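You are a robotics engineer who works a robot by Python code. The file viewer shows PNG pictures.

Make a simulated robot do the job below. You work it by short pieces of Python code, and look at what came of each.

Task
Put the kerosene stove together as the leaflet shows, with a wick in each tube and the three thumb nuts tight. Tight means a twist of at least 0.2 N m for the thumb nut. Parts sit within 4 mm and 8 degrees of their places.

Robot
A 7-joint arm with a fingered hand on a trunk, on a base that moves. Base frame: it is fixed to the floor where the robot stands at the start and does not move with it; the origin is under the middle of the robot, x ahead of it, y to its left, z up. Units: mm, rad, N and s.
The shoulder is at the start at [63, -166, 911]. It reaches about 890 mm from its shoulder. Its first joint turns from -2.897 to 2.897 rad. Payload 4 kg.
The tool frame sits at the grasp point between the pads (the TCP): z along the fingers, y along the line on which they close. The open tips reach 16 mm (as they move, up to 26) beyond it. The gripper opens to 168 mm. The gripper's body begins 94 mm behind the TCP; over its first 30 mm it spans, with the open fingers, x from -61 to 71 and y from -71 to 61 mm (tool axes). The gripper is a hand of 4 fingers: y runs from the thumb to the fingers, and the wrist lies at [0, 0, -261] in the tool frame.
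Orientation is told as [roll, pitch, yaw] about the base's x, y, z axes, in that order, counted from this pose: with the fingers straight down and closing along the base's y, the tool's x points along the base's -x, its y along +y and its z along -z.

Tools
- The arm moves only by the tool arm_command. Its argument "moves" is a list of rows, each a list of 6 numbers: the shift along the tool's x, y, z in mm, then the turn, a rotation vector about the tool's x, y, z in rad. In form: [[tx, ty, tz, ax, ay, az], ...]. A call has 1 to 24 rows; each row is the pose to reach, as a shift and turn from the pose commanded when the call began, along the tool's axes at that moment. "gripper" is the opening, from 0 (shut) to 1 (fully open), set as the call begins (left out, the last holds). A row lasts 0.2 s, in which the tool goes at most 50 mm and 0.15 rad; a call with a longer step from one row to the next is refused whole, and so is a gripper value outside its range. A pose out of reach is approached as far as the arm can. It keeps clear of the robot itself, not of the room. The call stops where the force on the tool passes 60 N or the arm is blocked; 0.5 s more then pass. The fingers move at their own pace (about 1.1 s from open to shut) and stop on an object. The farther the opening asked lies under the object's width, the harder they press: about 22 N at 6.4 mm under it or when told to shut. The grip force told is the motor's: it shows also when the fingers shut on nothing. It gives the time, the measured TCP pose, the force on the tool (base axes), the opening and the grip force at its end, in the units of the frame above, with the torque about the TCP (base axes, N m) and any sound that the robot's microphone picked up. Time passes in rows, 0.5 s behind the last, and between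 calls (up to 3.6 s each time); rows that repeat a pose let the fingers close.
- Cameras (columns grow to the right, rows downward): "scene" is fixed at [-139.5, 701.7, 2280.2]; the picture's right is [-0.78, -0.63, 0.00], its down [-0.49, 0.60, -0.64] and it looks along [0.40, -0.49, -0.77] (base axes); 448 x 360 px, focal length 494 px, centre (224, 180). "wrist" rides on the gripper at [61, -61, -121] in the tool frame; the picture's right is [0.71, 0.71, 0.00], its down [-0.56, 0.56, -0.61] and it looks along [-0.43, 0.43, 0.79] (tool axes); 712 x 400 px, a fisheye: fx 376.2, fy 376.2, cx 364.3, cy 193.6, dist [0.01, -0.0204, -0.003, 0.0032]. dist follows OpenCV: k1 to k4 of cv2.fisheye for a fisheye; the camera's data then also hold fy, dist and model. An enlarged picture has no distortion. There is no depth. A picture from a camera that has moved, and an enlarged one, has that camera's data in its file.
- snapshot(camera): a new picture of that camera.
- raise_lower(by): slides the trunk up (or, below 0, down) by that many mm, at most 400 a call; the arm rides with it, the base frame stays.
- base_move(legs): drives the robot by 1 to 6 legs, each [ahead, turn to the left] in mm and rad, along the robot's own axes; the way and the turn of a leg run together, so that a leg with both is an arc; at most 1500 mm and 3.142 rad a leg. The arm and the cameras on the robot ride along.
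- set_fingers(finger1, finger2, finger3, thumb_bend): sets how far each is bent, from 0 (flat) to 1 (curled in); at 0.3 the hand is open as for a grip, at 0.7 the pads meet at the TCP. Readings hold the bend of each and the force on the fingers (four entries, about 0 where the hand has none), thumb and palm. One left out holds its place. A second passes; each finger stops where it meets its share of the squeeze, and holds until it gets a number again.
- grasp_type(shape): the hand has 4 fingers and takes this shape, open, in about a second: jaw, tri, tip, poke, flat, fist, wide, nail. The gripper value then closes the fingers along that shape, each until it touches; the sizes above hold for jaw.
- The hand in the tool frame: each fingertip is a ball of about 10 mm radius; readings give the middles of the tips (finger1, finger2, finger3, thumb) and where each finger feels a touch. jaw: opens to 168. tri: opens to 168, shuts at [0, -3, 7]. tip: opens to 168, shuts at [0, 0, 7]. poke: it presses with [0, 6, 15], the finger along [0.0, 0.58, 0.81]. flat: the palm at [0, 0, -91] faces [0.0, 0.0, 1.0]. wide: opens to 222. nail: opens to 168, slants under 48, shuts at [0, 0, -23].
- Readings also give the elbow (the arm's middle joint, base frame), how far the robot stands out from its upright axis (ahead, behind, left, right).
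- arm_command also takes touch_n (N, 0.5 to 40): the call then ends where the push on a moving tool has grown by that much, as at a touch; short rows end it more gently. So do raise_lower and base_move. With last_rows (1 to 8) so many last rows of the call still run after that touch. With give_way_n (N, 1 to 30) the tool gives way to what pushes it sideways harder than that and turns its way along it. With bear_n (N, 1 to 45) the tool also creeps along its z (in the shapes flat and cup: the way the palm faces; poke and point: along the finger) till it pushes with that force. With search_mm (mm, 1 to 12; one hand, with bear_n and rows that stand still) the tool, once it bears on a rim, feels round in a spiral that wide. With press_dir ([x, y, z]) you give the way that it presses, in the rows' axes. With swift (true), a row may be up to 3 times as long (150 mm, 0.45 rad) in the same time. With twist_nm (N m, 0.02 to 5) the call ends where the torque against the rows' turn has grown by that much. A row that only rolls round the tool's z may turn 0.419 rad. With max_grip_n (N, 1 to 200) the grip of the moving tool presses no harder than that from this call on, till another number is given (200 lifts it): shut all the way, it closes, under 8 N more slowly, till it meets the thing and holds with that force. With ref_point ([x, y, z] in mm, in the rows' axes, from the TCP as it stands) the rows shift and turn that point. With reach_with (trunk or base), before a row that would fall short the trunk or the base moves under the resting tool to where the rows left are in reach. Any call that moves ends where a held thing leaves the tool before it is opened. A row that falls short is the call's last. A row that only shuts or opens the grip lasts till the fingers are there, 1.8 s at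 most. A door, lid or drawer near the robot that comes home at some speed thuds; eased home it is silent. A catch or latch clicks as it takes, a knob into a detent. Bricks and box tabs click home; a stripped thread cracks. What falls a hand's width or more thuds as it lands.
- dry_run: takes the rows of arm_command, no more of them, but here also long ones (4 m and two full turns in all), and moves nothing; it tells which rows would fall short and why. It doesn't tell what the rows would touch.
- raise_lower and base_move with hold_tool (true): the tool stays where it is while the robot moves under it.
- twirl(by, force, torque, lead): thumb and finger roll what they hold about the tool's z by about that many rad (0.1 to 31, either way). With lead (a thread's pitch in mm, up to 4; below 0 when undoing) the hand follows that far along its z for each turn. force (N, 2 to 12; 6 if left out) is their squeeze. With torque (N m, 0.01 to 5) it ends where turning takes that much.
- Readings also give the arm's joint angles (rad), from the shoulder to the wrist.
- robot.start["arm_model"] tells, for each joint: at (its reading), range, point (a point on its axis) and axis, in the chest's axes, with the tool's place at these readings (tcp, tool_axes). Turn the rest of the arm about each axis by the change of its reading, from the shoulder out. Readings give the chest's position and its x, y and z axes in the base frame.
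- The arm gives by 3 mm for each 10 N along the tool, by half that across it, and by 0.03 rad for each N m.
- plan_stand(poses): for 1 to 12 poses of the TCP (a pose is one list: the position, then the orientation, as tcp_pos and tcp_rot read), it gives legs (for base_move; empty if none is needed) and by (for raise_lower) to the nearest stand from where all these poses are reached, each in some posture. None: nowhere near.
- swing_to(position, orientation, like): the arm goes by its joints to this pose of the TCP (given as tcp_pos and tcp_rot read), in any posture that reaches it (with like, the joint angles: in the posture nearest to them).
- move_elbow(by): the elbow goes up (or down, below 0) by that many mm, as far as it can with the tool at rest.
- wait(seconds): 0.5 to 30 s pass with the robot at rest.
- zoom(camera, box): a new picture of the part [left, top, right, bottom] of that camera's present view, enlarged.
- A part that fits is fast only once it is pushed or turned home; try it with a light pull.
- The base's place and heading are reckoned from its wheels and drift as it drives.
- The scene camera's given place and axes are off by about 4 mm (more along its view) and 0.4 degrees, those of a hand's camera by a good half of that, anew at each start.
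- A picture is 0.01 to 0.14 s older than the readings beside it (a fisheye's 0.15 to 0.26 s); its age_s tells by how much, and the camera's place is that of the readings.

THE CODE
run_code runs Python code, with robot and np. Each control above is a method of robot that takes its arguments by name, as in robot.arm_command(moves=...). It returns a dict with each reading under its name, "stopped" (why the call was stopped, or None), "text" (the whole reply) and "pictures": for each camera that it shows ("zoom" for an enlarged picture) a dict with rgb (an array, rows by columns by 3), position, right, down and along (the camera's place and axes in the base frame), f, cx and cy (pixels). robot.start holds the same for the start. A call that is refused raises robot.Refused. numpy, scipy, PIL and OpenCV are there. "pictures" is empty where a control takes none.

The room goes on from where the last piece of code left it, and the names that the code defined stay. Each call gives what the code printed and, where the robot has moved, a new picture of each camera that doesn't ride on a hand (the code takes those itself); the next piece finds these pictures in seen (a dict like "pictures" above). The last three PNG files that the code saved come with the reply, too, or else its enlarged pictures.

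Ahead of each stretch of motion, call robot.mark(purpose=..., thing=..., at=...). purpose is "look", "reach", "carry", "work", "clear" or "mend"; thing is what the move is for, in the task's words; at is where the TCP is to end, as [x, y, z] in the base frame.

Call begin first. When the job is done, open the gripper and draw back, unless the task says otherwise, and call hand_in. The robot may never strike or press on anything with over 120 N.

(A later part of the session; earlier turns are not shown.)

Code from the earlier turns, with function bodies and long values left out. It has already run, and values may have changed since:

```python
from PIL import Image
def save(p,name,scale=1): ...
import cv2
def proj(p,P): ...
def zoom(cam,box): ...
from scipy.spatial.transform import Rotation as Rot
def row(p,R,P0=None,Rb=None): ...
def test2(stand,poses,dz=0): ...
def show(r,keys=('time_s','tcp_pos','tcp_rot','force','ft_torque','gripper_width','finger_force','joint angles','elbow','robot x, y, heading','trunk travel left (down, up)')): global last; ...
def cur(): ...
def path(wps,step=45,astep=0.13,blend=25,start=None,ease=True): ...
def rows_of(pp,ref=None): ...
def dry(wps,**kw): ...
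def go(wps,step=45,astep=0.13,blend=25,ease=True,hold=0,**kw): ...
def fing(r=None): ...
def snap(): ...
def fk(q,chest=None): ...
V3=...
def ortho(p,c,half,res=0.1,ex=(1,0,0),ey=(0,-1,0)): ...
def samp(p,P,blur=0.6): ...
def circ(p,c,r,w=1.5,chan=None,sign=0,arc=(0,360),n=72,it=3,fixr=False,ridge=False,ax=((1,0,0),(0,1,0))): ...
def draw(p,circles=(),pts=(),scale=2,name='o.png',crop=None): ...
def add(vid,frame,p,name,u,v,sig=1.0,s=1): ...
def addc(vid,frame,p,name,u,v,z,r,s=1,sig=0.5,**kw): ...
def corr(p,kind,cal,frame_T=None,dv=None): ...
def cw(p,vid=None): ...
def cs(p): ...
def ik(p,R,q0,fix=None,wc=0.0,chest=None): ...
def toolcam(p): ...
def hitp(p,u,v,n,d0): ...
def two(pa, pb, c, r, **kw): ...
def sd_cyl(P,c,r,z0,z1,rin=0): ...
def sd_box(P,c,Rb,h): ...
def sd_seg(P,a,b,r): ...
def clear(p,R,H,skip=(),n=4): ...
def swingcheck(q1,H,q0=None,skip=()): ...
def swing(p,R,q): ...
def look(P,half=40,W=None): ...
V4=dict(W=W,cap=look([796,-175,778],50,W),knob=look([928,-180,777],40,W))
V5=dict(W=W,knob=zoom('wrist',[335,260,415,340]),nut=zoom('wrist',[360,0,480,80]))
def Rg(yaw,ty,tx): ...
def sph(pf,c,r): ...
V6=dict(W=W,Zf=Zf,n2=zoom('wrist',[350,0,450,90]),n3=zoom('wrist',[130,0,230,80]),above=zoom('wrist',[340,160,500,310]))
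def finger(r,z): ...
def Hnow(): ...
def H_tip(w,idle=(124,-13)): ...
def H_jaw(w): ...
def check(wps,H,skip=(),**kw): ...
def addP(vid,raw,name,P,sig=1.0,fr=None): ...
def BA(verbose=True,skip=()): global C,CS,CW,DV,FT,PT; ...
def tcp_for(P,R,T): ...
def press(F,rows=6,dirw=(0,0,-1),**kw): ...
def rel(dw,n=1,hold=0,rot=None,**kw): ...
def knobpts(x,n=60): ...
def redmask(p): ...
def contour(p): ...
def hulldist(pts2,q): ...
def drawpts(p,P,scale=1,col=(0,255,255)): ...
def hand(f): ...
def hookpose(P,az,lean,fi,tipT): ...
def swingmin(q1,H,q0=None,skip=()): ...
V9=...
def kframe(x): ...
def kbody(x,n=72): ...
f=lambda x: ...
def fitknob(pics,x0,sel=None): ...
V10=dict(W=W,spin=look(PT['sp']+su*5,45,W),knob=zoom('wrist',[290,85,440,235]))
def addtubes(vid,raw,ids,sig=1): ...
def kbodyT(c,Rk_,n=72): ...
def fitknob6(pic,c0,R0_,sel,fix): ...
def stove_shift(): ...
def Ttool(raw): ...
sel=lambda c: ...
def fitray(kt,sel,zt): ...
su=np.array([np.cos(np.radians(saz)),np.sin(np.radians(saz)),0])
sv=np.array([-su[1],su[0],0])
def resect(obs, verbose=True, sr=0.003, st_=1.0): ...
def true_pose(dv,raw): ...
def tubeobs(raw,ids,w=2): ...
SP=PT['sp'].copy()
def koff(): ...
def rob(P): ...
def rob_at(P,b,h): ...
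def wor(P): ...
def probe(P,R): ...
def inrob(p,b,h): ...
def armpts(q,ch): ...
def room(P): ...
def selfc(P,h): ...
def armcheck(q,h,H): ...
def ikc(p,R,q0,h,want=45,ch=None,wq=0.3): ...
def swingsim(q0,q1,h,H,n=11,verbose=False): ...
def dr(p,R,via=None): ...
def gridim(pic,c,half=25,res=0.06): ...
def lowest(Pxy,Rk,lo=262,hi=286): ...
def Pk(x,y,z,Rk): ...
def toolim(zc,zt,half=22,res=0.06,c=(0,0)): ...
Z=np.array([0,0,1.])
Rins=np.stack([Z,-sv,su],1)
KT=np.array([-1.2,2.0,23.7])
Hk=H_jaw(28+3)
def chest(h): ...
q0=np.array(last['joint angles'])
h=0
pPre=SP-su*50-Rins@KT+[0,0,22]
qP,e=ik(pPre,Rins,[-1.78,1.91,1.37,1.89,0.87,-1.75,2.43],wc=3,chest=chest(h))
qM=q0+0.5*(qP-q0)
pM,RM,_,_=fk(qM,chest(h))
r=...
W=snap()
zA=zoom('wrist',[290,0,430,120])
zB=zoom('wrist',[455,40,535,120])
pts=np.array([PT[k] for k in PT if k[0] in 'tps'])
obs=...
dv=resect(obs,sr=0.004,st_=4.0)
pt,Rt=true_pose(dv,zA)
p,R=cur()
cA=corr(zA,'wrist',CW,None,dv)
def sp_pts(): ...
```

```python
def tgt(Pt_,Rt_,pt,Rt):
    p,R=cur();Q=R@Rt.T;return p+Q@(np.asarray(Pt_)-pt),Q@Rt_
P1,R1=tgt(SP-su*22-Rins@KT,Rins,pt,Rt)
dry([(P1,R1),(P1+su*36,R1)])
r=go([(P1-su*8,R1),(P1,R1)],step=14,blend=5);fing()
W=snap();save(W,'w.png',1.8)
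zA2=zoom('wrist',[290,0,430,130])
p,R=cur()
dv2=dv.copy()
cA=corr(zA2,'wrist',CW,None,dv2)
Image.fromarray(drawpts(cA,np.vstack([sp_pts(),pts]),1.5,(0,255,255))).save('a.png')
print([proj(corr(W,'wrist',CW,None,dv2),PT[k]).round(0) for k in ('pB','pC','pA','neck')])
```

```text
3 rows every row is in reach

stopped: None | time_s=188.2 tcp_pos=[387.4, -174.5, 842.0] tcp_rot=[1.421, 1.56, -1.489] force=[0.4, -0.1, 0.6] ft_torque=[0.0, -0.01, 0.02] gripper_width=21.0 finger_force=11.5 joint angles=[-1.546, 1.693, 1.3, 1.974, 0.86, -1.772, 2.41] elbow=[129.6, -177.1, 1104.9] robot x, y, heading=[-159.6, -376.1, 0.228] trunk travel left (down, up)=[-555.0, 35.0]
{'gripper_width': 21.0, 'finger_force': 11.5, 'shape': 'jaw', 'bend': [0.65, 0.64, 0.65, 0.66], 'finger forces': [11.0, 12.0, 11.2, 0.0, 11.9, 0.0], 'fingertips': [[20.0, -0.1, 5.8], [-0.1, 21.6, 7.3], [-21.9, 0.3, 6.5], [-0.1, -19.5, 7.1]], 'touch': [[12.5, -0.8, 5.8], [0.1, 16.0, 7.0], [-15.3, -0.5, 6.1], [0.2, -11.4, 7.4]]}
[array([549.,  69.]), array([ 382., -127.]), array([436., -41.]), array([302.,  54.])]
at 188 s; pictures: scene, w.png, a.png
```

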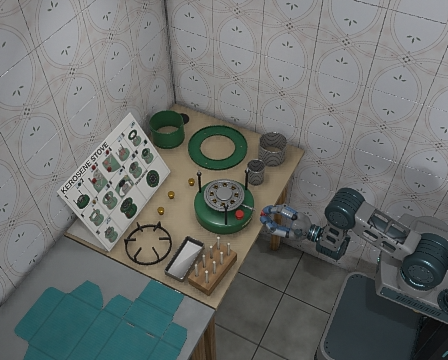

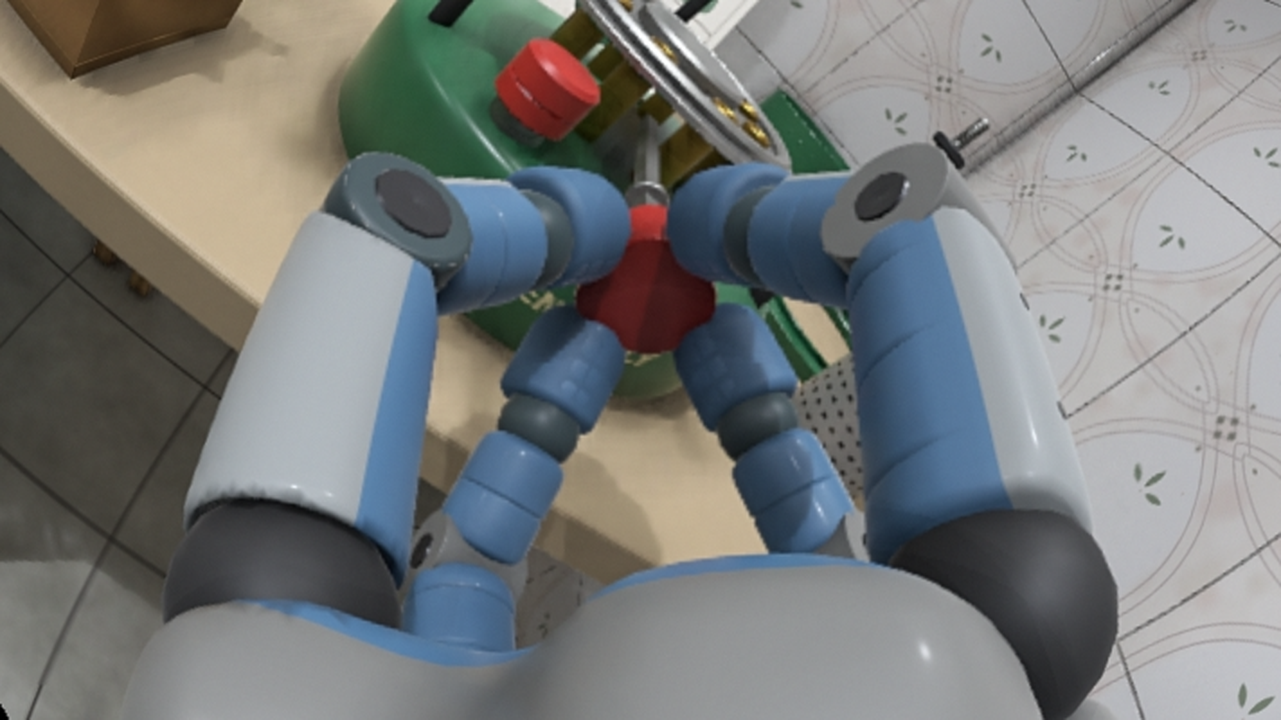

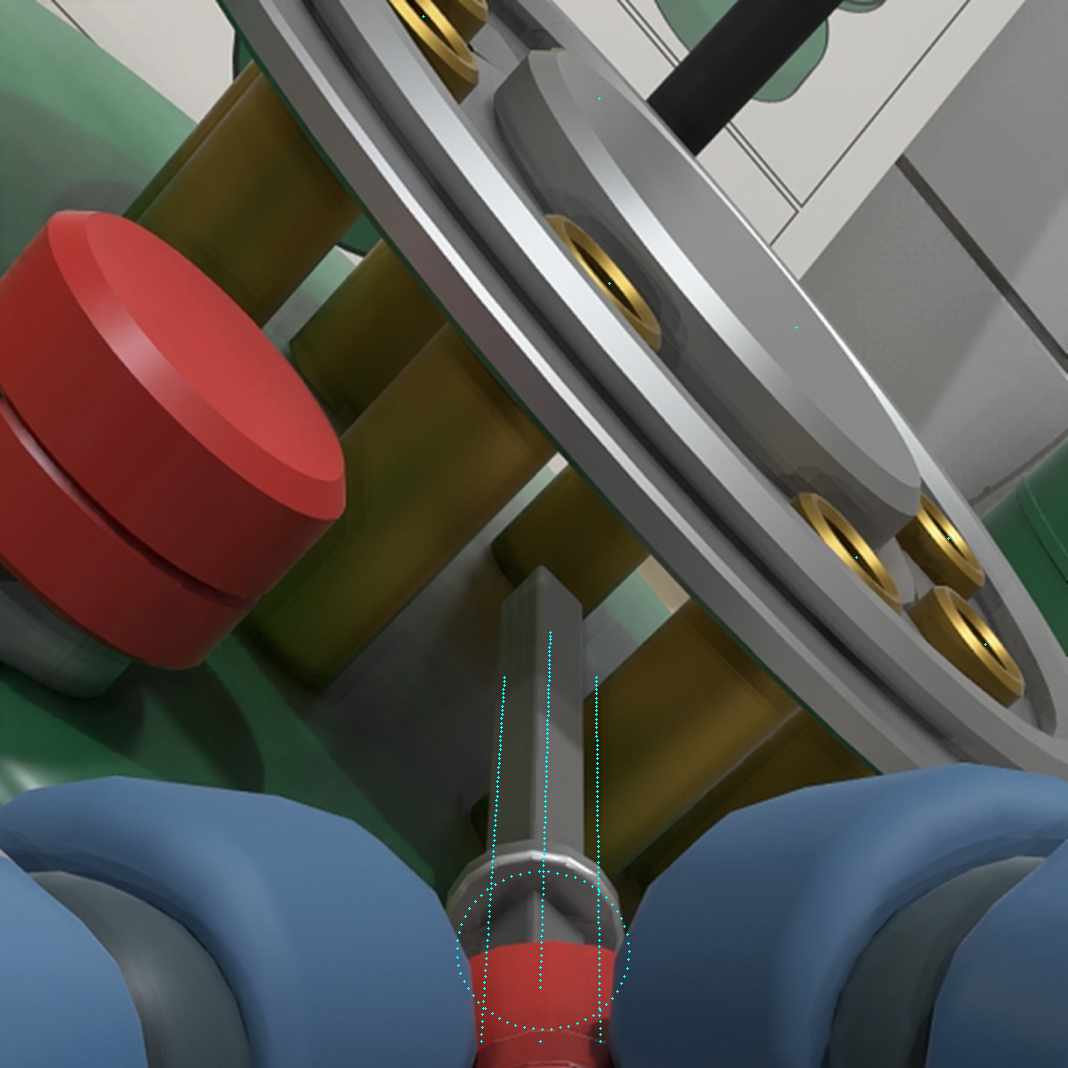

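```python
zB2=zoom('wrist',[505,40,585,120]);save(zB2,'b.png')
zC2=zoom('wrist',[330,85,390,145]);
obs2=[(zA2,PT[k],u/1.5,v/1.5,2.0) for k,(u,v) in dict(t4=(428,18),t3=(604,281),t2=(848,553),t1=(976,640),t0=(945,537)).items()]
dv2=resect(obs2,sr=0.008,st_=4.0)
Image.fromarray(np.hstack([drawpts(corr(zC2,'wrist',CW,None,dv2),sp_pts(),1),drawpts(corr(zB2,'wrist',CW,None,dv2),pts,1)])).save('a.png')
pt,Rt=true_pose(dv2,zA2);KT=np.array([-0.9,2.5,23.7]);m=pt+Rt@KT-SP;print('mouth vs tip su,sv,z',m@su,m@sv,m[2],np.degrees(Rot.from_matrix(Rins.T@Rt).as_rotvec()))
```

```text
resect [0.8 5.8 7.1] [-6.53 -4.01 -0.77] res 0.8
mouth vs tip su,sv,z -26.615899511686973 -1.2884037995021285 1.9892253791142593 [ 0.38 -0.41 -0.49]
at 188 s; pictures: b.png, a.png
```

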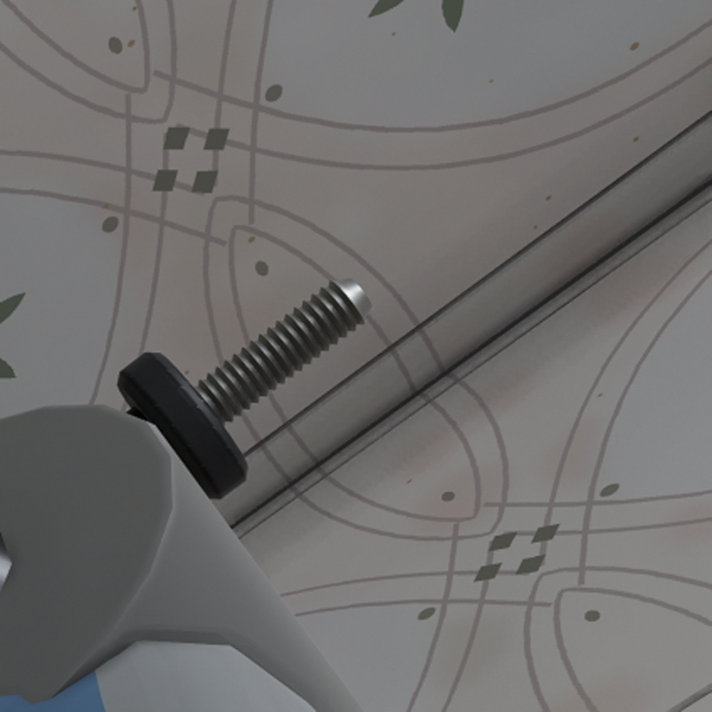

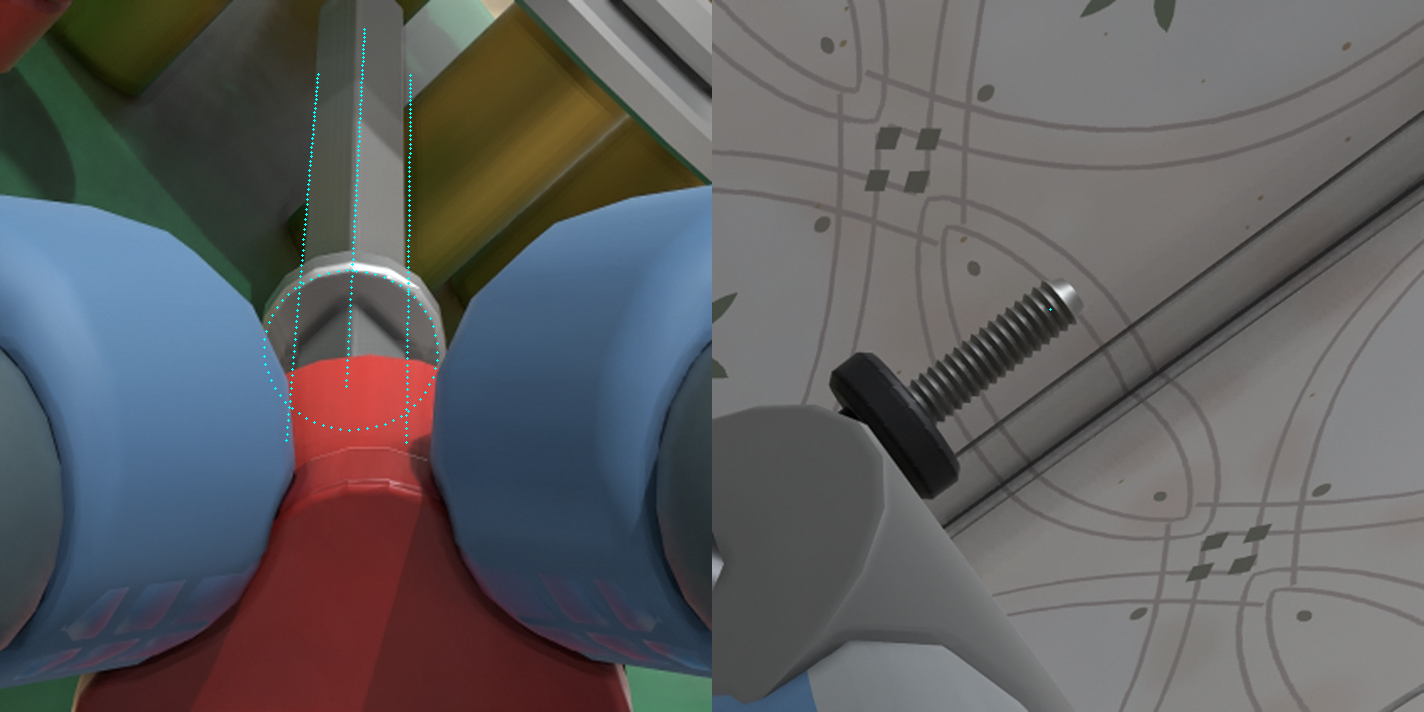

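```python
obs3=obs2+[(zB2,PT['pB'],360,291,2.0),(zC2,SP+su*14+3*sv+3*Z,351,303,4.0)]
dv3=resect(obs3,sr=0.008,st_=4.0)
for o in obs3: print((proj(corr(o[0],'wrist',CW,None,dv3),o[1])-o[2:4]).round(1),end=' ')
pt,Rt=true_pose(dv3,zA2);m=pt+Rt@KT-SP;print('\nmouth vs tip su,sv,z',m@su,m@sv,m[2],np.degrees(Rot.from_matrix(Rins.T@Rt).as_rotvec()))
Image.fromarray(np.hstack([drawpts(corr(zC2,'wrist',CW,None,dv3),sp_pts(),1),drawpts(corr(zA2,'wrist',CW,None,dv3),np.vstack([pts,sp_pts()]),1)])).save('a.png')
```

```text
resect [15.5  2.1  9.2] [-3.29 -5.23 -2.35] res 3.7
[-7.4 -1. ] [-1.  -0.7] [2.6 0. ] [4.6 0. ] [ 0.9 -0.6] [-1.6  1.7] [2.3 0.6] 
mouth vs tip su,sv,z -23.172370234247538 -2.0670759608767866 0.57858989663373 [ 0.5  -0.    0.28]
at 188 s; pictures: a.png
```

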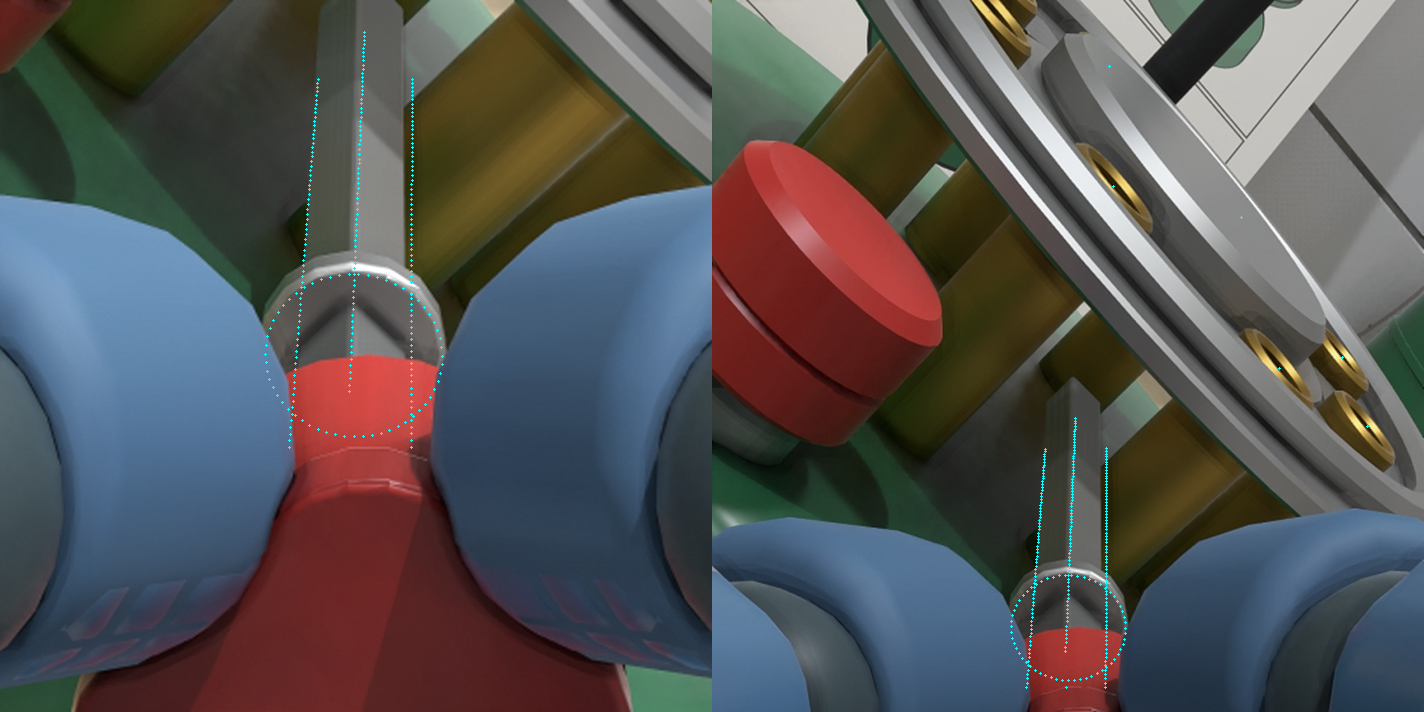

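```python
p,R=cur();pS=p.copy()
robot.mark(purpose='work',thing='knob',at=[float(x) for x in p+su*36])
c=sv*1.7-Z*1.1
ds=[su*5+c*0.6,su*10+c]+[su*s+c for s in (15,19,22,24,26,28,30,32,34,36)]
r=robot.arm_command(moves=[[float(x) for x in np.r_[R.T@d,0,0,0]] for d in ds],touch_n=3);show(r);fing();print(r['text'].split('\n')[-1])
p,R=cur();d=p-pS;print(d@su,d@sv,d[2])
zC=zoom('wrist',[320,70,400,150]);save(zC,'z.png')
```

```text
stopped: stopped in row 9: the force on the tool changed by as much as was asked; the commanded pose now lies on the row's line, as far along as the tool got | time_s=190.5 tcp_pos=[410.6, -167.4, 841.2] tcp_rot=[1.369, 1.561, -1.542] force=[-0.5, 0.1, -0.7] ft_torque=[0.01, 0.01, -0.01] gripper_width=21.0 finger_force=12.2 joint angles=[-1.45, 1.578, 1.312, 1.939, 0.894, -1.74, 2.447] elbow=[143.4, -167.9, 1099.3] robot x, y, heading=[-159.6, -376.1, 0.228] trunk travel left (down, up)=[-555.0, 35.0]
{'gripper_width': 21.0, 'finger_force': 12.2, 'shape': 'jaw', 'bend': [0.65, 0.64, 0.65, 0.66], 'finger forces': [11.0, 12.4, 11.1, 0.0, 12.2, 0.0], 'fingertips': [[20.0, -0.1, 5.8], [-0.1, 21.6, 7.3], [-21.9, 0.3, 6.5], [-0.1, -19.5, 7.1]], 'touch': [[13.2, 0.1, 5.9], [0.4, 15.9, 6.7], [-15.0, 0.3, 6.5], [-0.5, -12.2, 6.9]]}
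stopped in row 9: the force on the tool changed by as much as was asked; the commanded pose now lies on the row's line, as far along as the tool got
24.211102982464034 1.5724160939532879 -0.7999999999999545
at 190 s; pictures: scene, z.png
```

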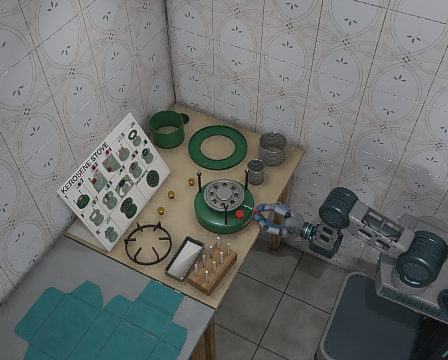

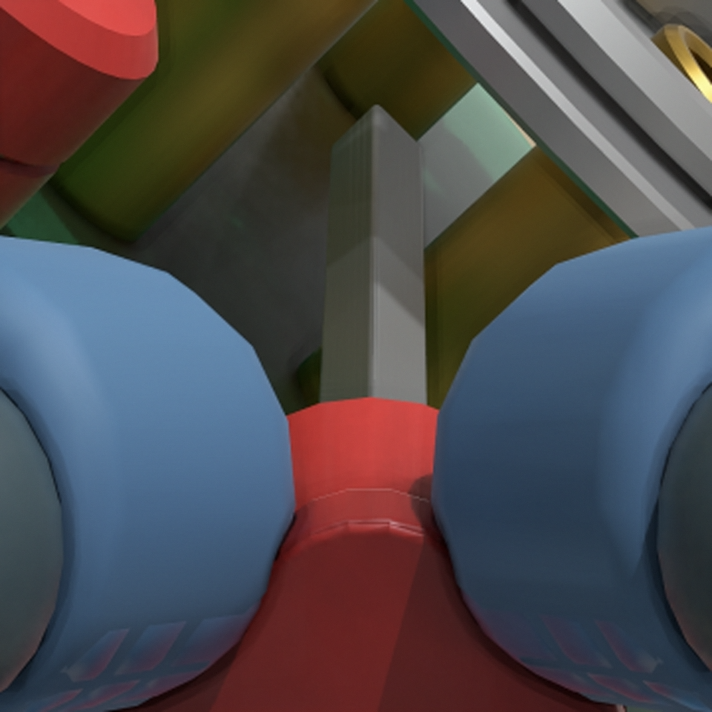

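```python
pT=cur()[0].copy()
r=press(7,rows=6,dirw=su,search_mm=3)
p,R=cur();d=p-pT;print(d@su,d@sv,d[2])
zC=zoom('wrist',[320,70,400,150]);save(zC,'z.png')
```

```text
stopped: stopped in row 6: it sank and bears again, or is held from two sides; the commanded pose is now the measured one | time_s=198.5 tcp_pos=[425.9, -166.9, 839.2] tcp_rot=[0.942, 1.562, -1.97] force=[-2.0, -0.9, -0.2] ft_torque=[0.05, -0.02, -0.01] gripper_width=21.0 finger_force=12.2 joint angles=[-1.365, 1.492, 1.319, 1.93, 0.895, -1.735, 2.452] elbow=[159.8, -170.2, 1101.6] robot x, y, heading=[-159.5, -376.1, 0.228] trunk travel left (down, up)=[-555.0, 35.0]
stopped in row 6: it sank and bears again, or is held from two sides; the commanded pose is now the measured one
{'gripper_width': 21.0, 'finger_force': 12.2, 'shape': 'jaw', 'bend': [0.65, 0.64, 0.64, 0.66], 'finger forces': [11.1, 12.6, 10.5, 0.1, 12.9, 0.0], 'fingertips': [[20.0, -0.1, 5.8], [-0.1, 21.6, 7.3], [-21.8, 0.3, 5.4], [-0.1, -19.5, 7.1]], 'touch': [[13.6, 0.1, 5.6], [0.0, 15.5, 7.1], [-16.1, -0.4, 6.3], [0.2, -12.6, 7.3]], 'the tool went since the first touch': [14.1, 0.5, -2.6]}
15.004661622083457 -3.033171542589443 -2.0
at 199 s; pictures: scene, z.png
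```

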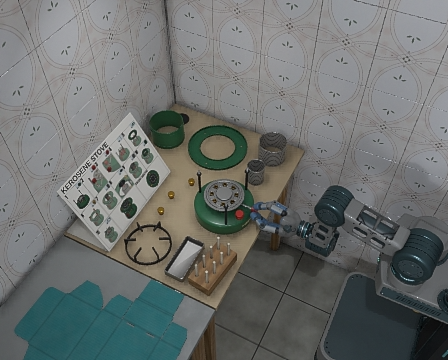

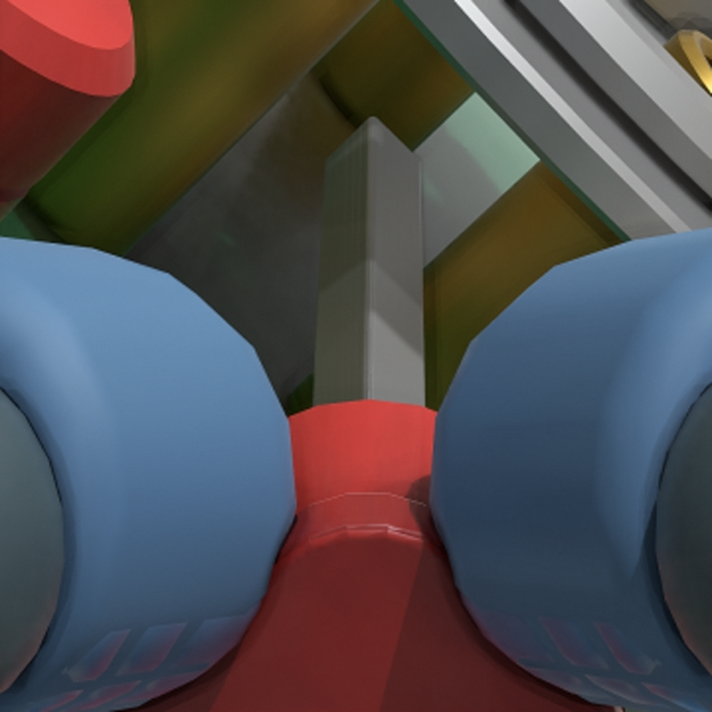

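```python
pH=cur()[0].copy()
r=press(12,rows=6,dirw=su)
for l in r['text'].split('\n'):
    if 'sound' in l or 'hear' in l: print(l)
p,R=cur();d=p-pT;print('depth',d@su,d@sv,d[2],'F',np.array(r['force'])@su)
zC1=zoom('wrist',[320,70,400,150])
r=rel(-su*7,n=7,touch_n=16);fing();print(r['text'].split('\n')[-1])
p,R=cur();d=p-pT;print('depth',d@su,d@sv,d[2],'F',np.array(r['force'])@su)
zC=zoom('wrist',[320,70,400,150]);Image.fromarray(np.hstack([zC1['rgb'],zC['rgb']])).save('z.png')
```

```text
stopped: None | time_s=200.3 tcp_pos=[428.1, -166.1, 838.8] tcp_rot=[0.83, 1.56, -2.083] force=[-12.5, -3.3, 1.5] ft_torque=[-0.01, -0.1, 0.02] gripper_width=20.8 finger_force=12.2 joint angles=[-1.354, 1.48, 1.321, 1.93, 0.897, -1.731, 2.454] elbow=[160.1, -169.0, 1100.1] robot x, y, heading=[-159.6, -376.2, 0.228] trunk travel left (down, up)=[-555.0, 35.0]
stops so far: 2
{'gripper_width': 20.8, 'finger_force': 12.2, 'shape': 'jaw', 'bend': [0.65, 0.64, 0.64, 0.66], 'finger forces': [12.4, 14.0, 11.1, 0.0, 14.1, 0.0], 'fingertips': [[20.0, -0.1, 5.8], [-0.1, 21.6, 7.3], [-21.8, 0.3, 5.4], [-0.1, -19.5, 7.1]], 'touch': [[13.1, 0.4, 5.6], [-0.2, 16.1, 6.4], [-14.6, -0.2, 5.4], [0.3, -12.5, 7.5]]}
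depth 17.329694931943582 -2.7607378661816018 -2.400000000000091 F -12.923900042434347
stopped: None | time_s=202.2 tcp_pos=[424.7, -166.7, 839.1] tcp_rot=[0.873, 1.56, -2.04] force=[0.5, 0.8, -0.2] ft_torque=[-0.01, 0.0, -0.04] gripper_width=20.7 finger_force=12.1 joint angles=[-1.365, 1.492, 1.318, 1.936, 0.888, -1.738, 2.443] elbow=[159.9, -168.7, 1102.1] robot x, y, heading=[-159.5, -376.1, 0.228] trunk travel left (down, up)=[-555.0, 35.0]
{'gripper_width': 20.7, 'finger_force': 12.1, 'shape': 'jaw', 'bend': [0.65, 0.64, 0.64, 0.66], 'finger forces': [10.2, 13.1, 10.3, 0.0, 13.0, 0.1], 'fingertips': [[20.6, 0.4, 7.5], [-0.1, 21.6, 7.3], [-21.8, 0.3, 5.4], [-0.1, -19.5, 7.1]], 'touch': [[13.0, 0.5, 6.1], [0.3, 15.9, 7.2], [-14.9, 0.1, 6.1], [0.0, -12.3, 7.3]]}
stops so far: 2
depth 13.882856922188587 -2.5624760834082863 -2.1000000000000227 F 0.6706292261390276
at 202 s; pictures: scene, z.png
```

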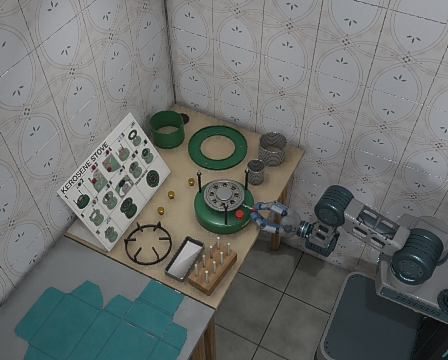

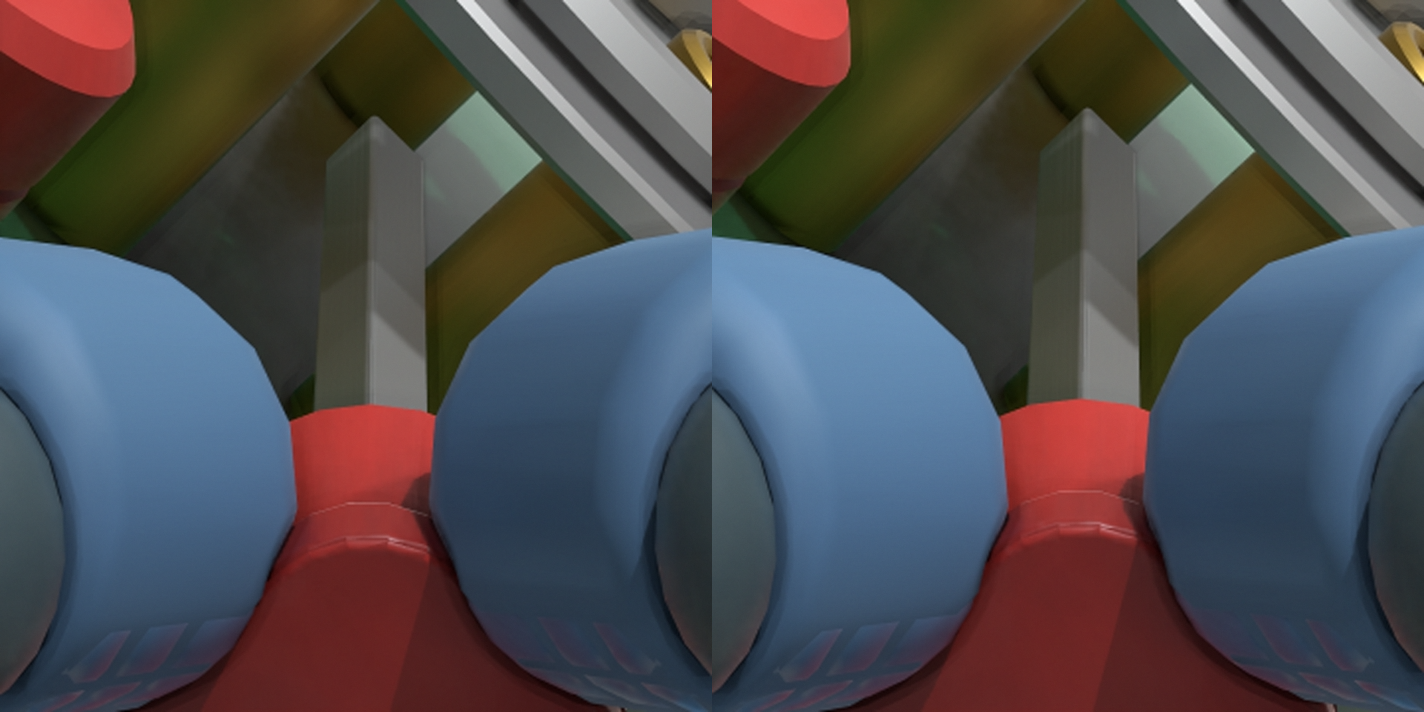

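```python
r=rel(-su*2.5,n=3,hold=2,touch_n=4);fing();print(r['text'].split('\n')[-1])
p,R=cur();d=p-pT;print('depth',d@su,d@sv,d[2],'F',np.array(r['force'])@su)
zC2=zoom('wrist',[320,70,400,150]);Image.fromarray(np.hstack([zC['rgb'],zC2['rgb']])).save('z.png')
```

```text
stopped: None | time_s=203.8 tcp_pos=[421.9, -168.8, 839.2] tcp_rot=[0.889, 1.56, -2.022] force=[-0.9, 0.6, 1.1] ft_torque=[-0.05, -0.03, 0.01] gripper_width=20.7 finger_force=12.2 joint angles=[-1.374, 1.504, 1.318, 1.941, 0.883, -1.742, 2.438] elbow=[158.8, -168.5, 1104.5] robot x, y, heading=[-159.6, -376.1, 0.228] trunk travel left (down, up)=[-555.0, 35.0]
{'gripper_width': 20.7, 'finger_force': 12.2, 'shape': 'jaw', 'bend': [0.65, 0.64, 0.64, 0.66], 'finger forces': [10.6, 12.8, 10.4, 0.0, 13.2, 0.1], 'fingertips': [[20.6, 0.4, 7.5], [-0.1, 21.6, 7.3], [-21.8, 0.3, 5.4], [-0.1, -19.5, 7.1]], 'touch': [[13.5, 0.3, 6.3], [0.4, 16.2, 5.7], [-14.7, -0.4, 6.1], [-0.9, -11.8, 6.7]]}
stops so far: 2
depth 10.674851630317704 -3.9620124521134987 -2.0 F -0.7378311431865168
at 204 s; pictures: scene, z.png
```

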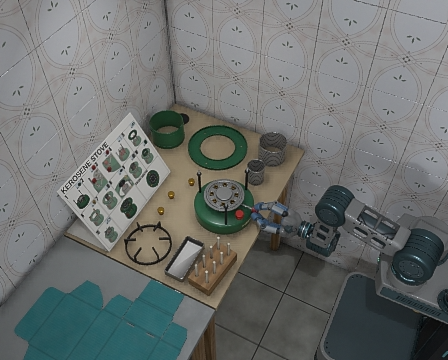

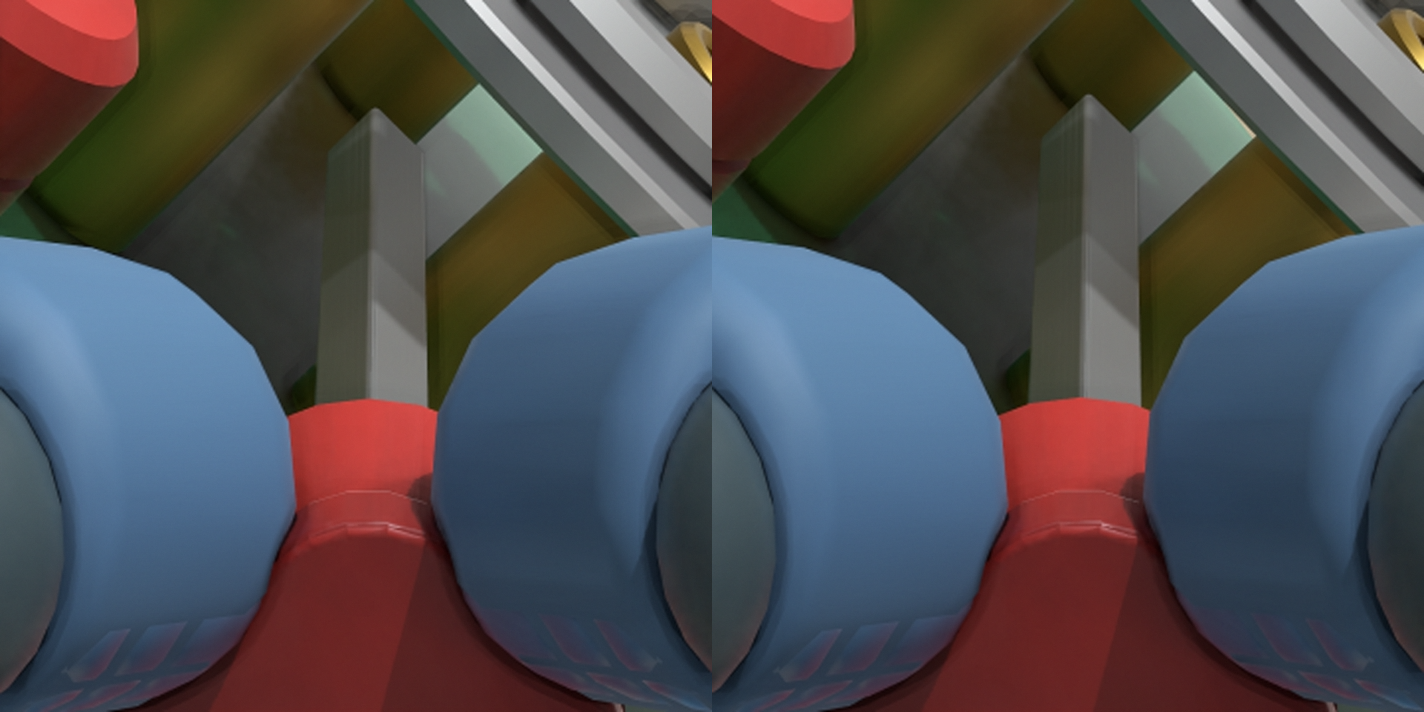

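```python
for n in ['V1','V2','V3','Vw','V4','V5','V6','V7','V8','V9','V10','V11']:
    v=globals()[n];print(n,list(v.keys()) if isinstance(v,dict) else type(v))
import os;print(os.listdir('.'))
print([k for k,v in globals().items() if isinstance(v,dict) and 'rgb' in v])
```

```text
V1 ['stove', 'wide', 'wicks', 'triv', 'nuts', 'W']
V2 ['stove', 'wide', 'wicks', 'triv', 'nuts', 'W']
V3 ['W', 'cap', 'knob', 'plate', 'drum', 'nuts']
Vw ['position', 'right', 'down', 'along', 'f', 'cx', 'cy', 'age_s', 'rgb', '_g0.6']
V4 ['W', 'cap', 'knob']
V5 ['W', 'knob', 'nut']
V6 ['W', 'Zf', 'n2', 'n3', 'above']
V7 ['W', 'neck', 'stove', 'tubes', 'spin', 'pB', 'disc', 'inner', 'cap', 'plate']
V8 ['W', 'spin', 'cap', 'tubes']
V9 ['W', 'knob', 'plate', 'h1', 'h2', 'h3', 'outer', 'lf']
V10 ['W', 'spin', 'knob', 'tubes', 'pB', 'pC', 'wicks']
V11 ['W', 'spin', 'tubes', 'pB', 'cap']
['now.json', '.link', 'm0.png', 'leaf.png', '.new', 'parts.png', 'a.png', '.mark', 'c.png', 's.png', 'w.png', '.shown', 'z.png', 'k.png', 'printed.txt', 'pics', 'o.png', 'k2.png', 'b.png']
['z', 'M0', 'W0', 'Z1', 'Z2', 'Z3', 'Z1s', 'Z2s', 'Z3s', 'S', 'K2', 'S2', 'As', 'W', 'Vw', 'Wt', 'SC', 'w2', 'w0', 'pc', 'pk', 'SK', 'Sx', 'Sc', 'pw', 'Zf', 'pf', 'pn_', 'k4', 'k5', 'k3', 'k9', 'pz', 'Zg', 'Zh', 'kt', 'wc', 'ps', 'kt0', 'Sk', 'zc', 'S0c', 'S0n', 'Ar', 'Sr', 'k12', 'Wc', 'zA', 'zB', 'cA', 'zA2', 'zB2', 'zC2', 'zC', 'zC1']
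at 204 s; pictures: none, as the robot has not moved
```

```python
def tile(L,name,s=1.0,cols=3):
    ims=[cv2.resize(np.asarray(x['rgb'] if isinstance(x,dict) else x),None,fx=s,fy=s,interpolation=cv2.INTER_CUBIC) for x in L]
    H=max(i.shape[0] for i in ims);Wd=max(i.shape[1] for i in ims)
    rows=int(np.ceil(len(ims)/cols));A=np.zeros((rows*H,min(cols,len(ims))*Wd,3),np.uint8)
    for k,i in enumerate(ims):A[(k//cols)*H:(k//cols)*H+i.shape[0],(k%cols)*Wd:(k%cols)*Wd+i.shape[1]]=i
    Image.fromarray(A).save(name)
tile([V6['Zf'],V6['n2'],V6['n3'],V6['above']],'a.png',1,2)
tile([V3['knob'],V4['knob'],V5['knob'],V9['knob'],V10['knob'],V10['spin']],'b.png',0.75,3)
Image.open('leaf.png').save('c.png')
```

```text
at 204 s; pictures: a.png, b.png, c.png
```

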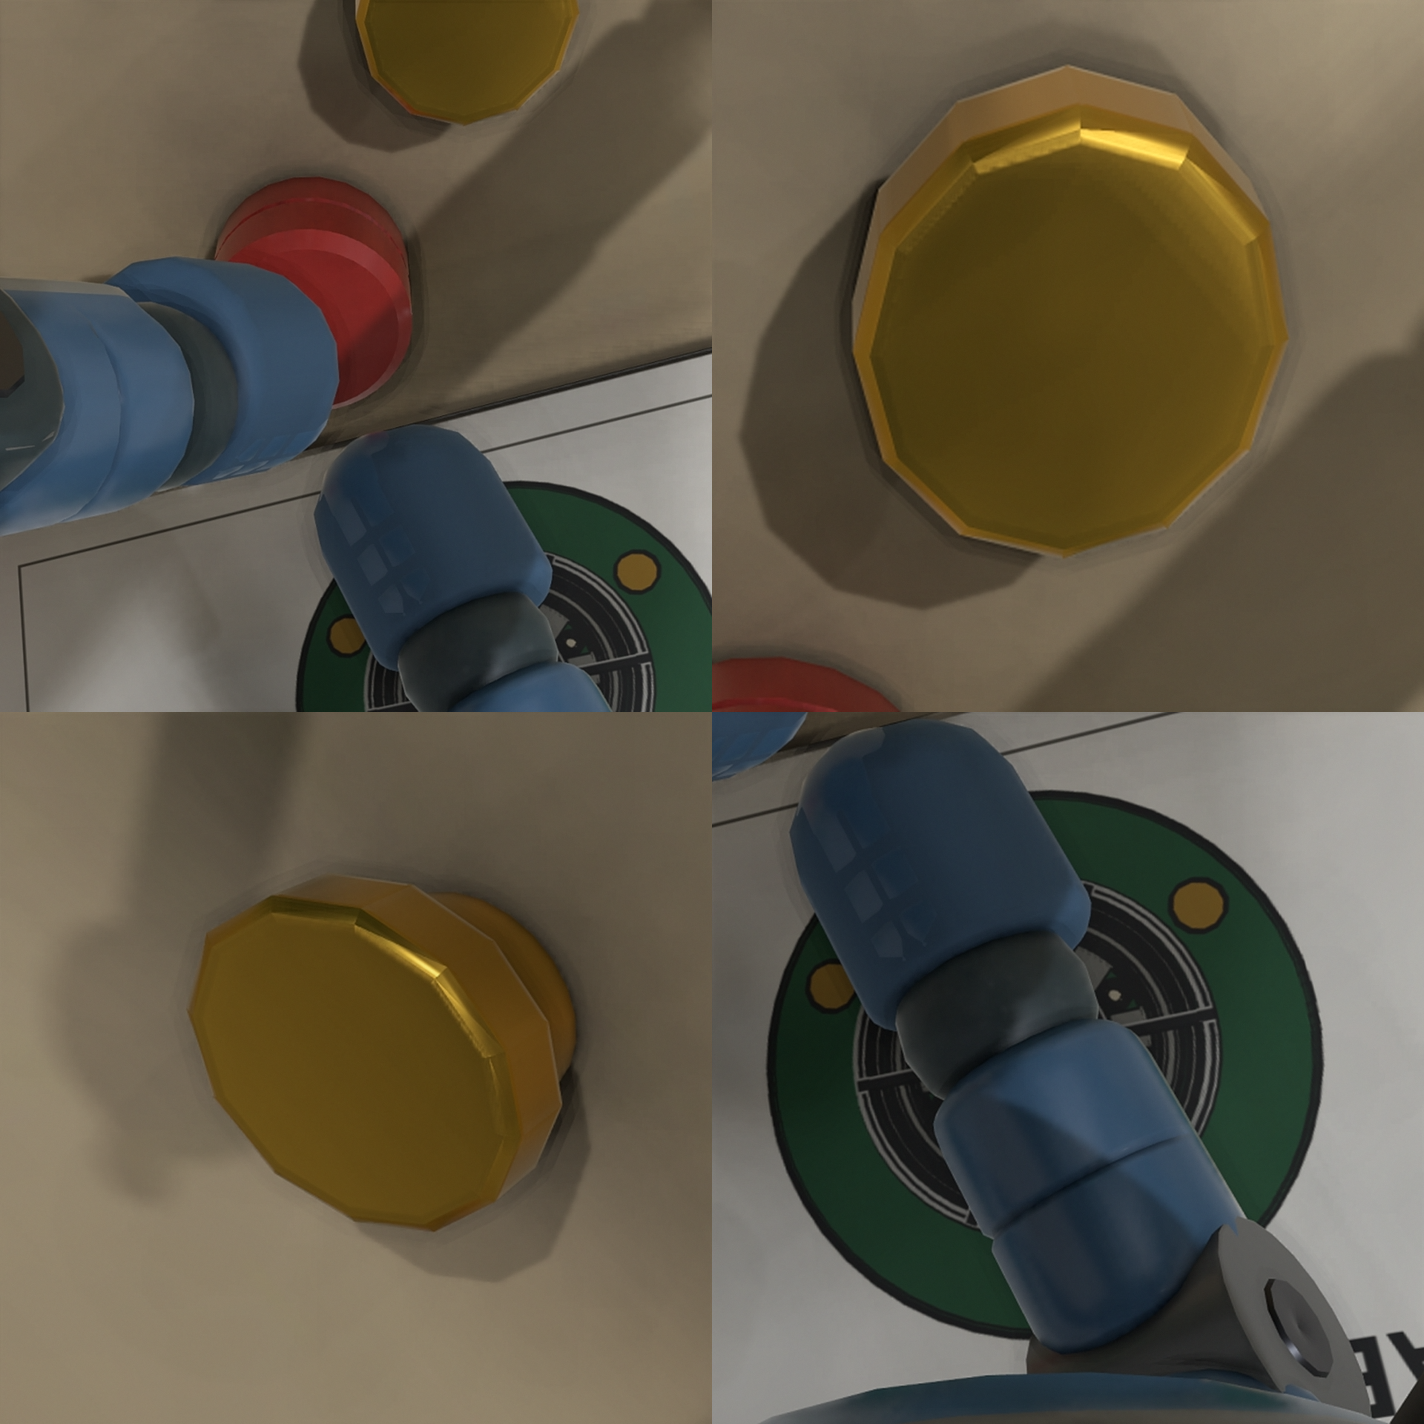

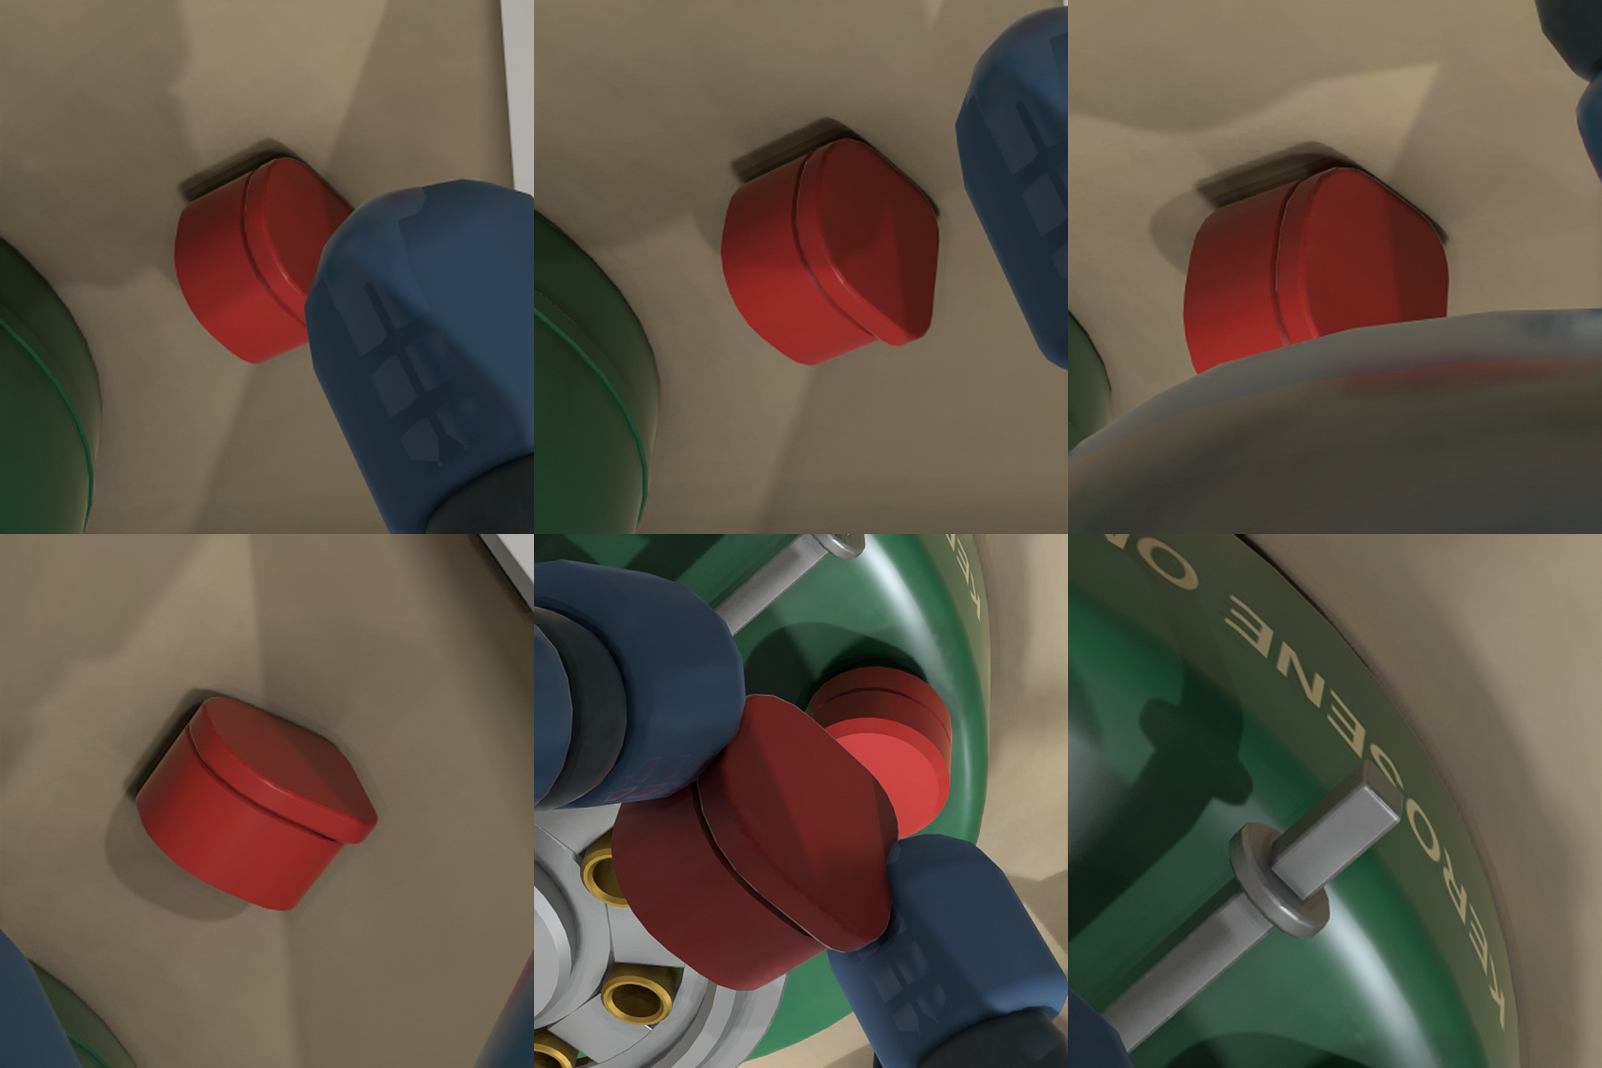

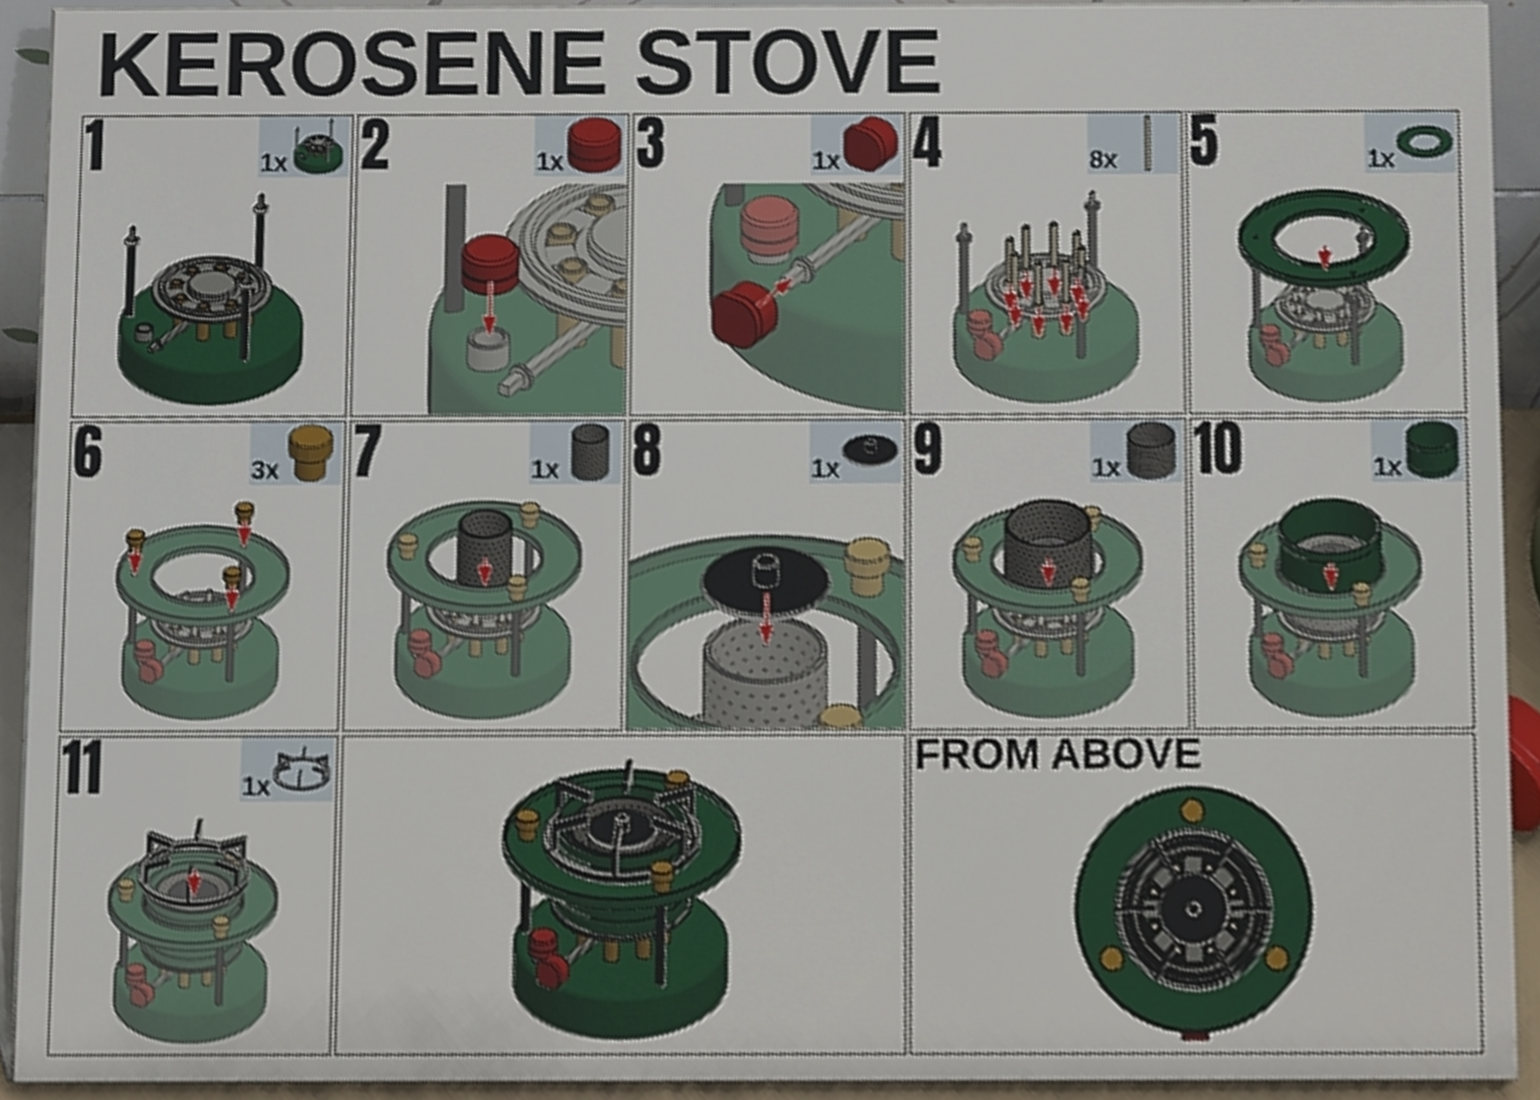

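```python
L=np.array(Image.open('leaf.png').convert('RGB'));print(L.shape)
cr=lambda x,y,h=60:cv2.resize(L[y-h:y+h,x-h:x+h],None,fx=4.4,fy=4.4,interpolation=cv2.INTER_LANCZOS4)
g=lambda im:(255*(im/255.)**0.65).astype(np.uint8)
tile([g(cr(868,150)),g(cr(760,305)),g(cr(550,960)),g(cr(1195,1010)),g(cr(985,340)),g(cr(592,150))],'a.png',1,3)
print(os.listdir('pics')[:10],len(os.listdir('pics')))
```

```text
(1100, 1540, 3)
['011_zoom.png', '001_scene.png', '122_zoom.png', '366_zoom.png', '176_zoom.json', '258_zoom.png', '291_scene.json', '269_wrist.png', '215_wrist.png', '075_zoom.png'] 672
at 204 s; pictures: a.png
```

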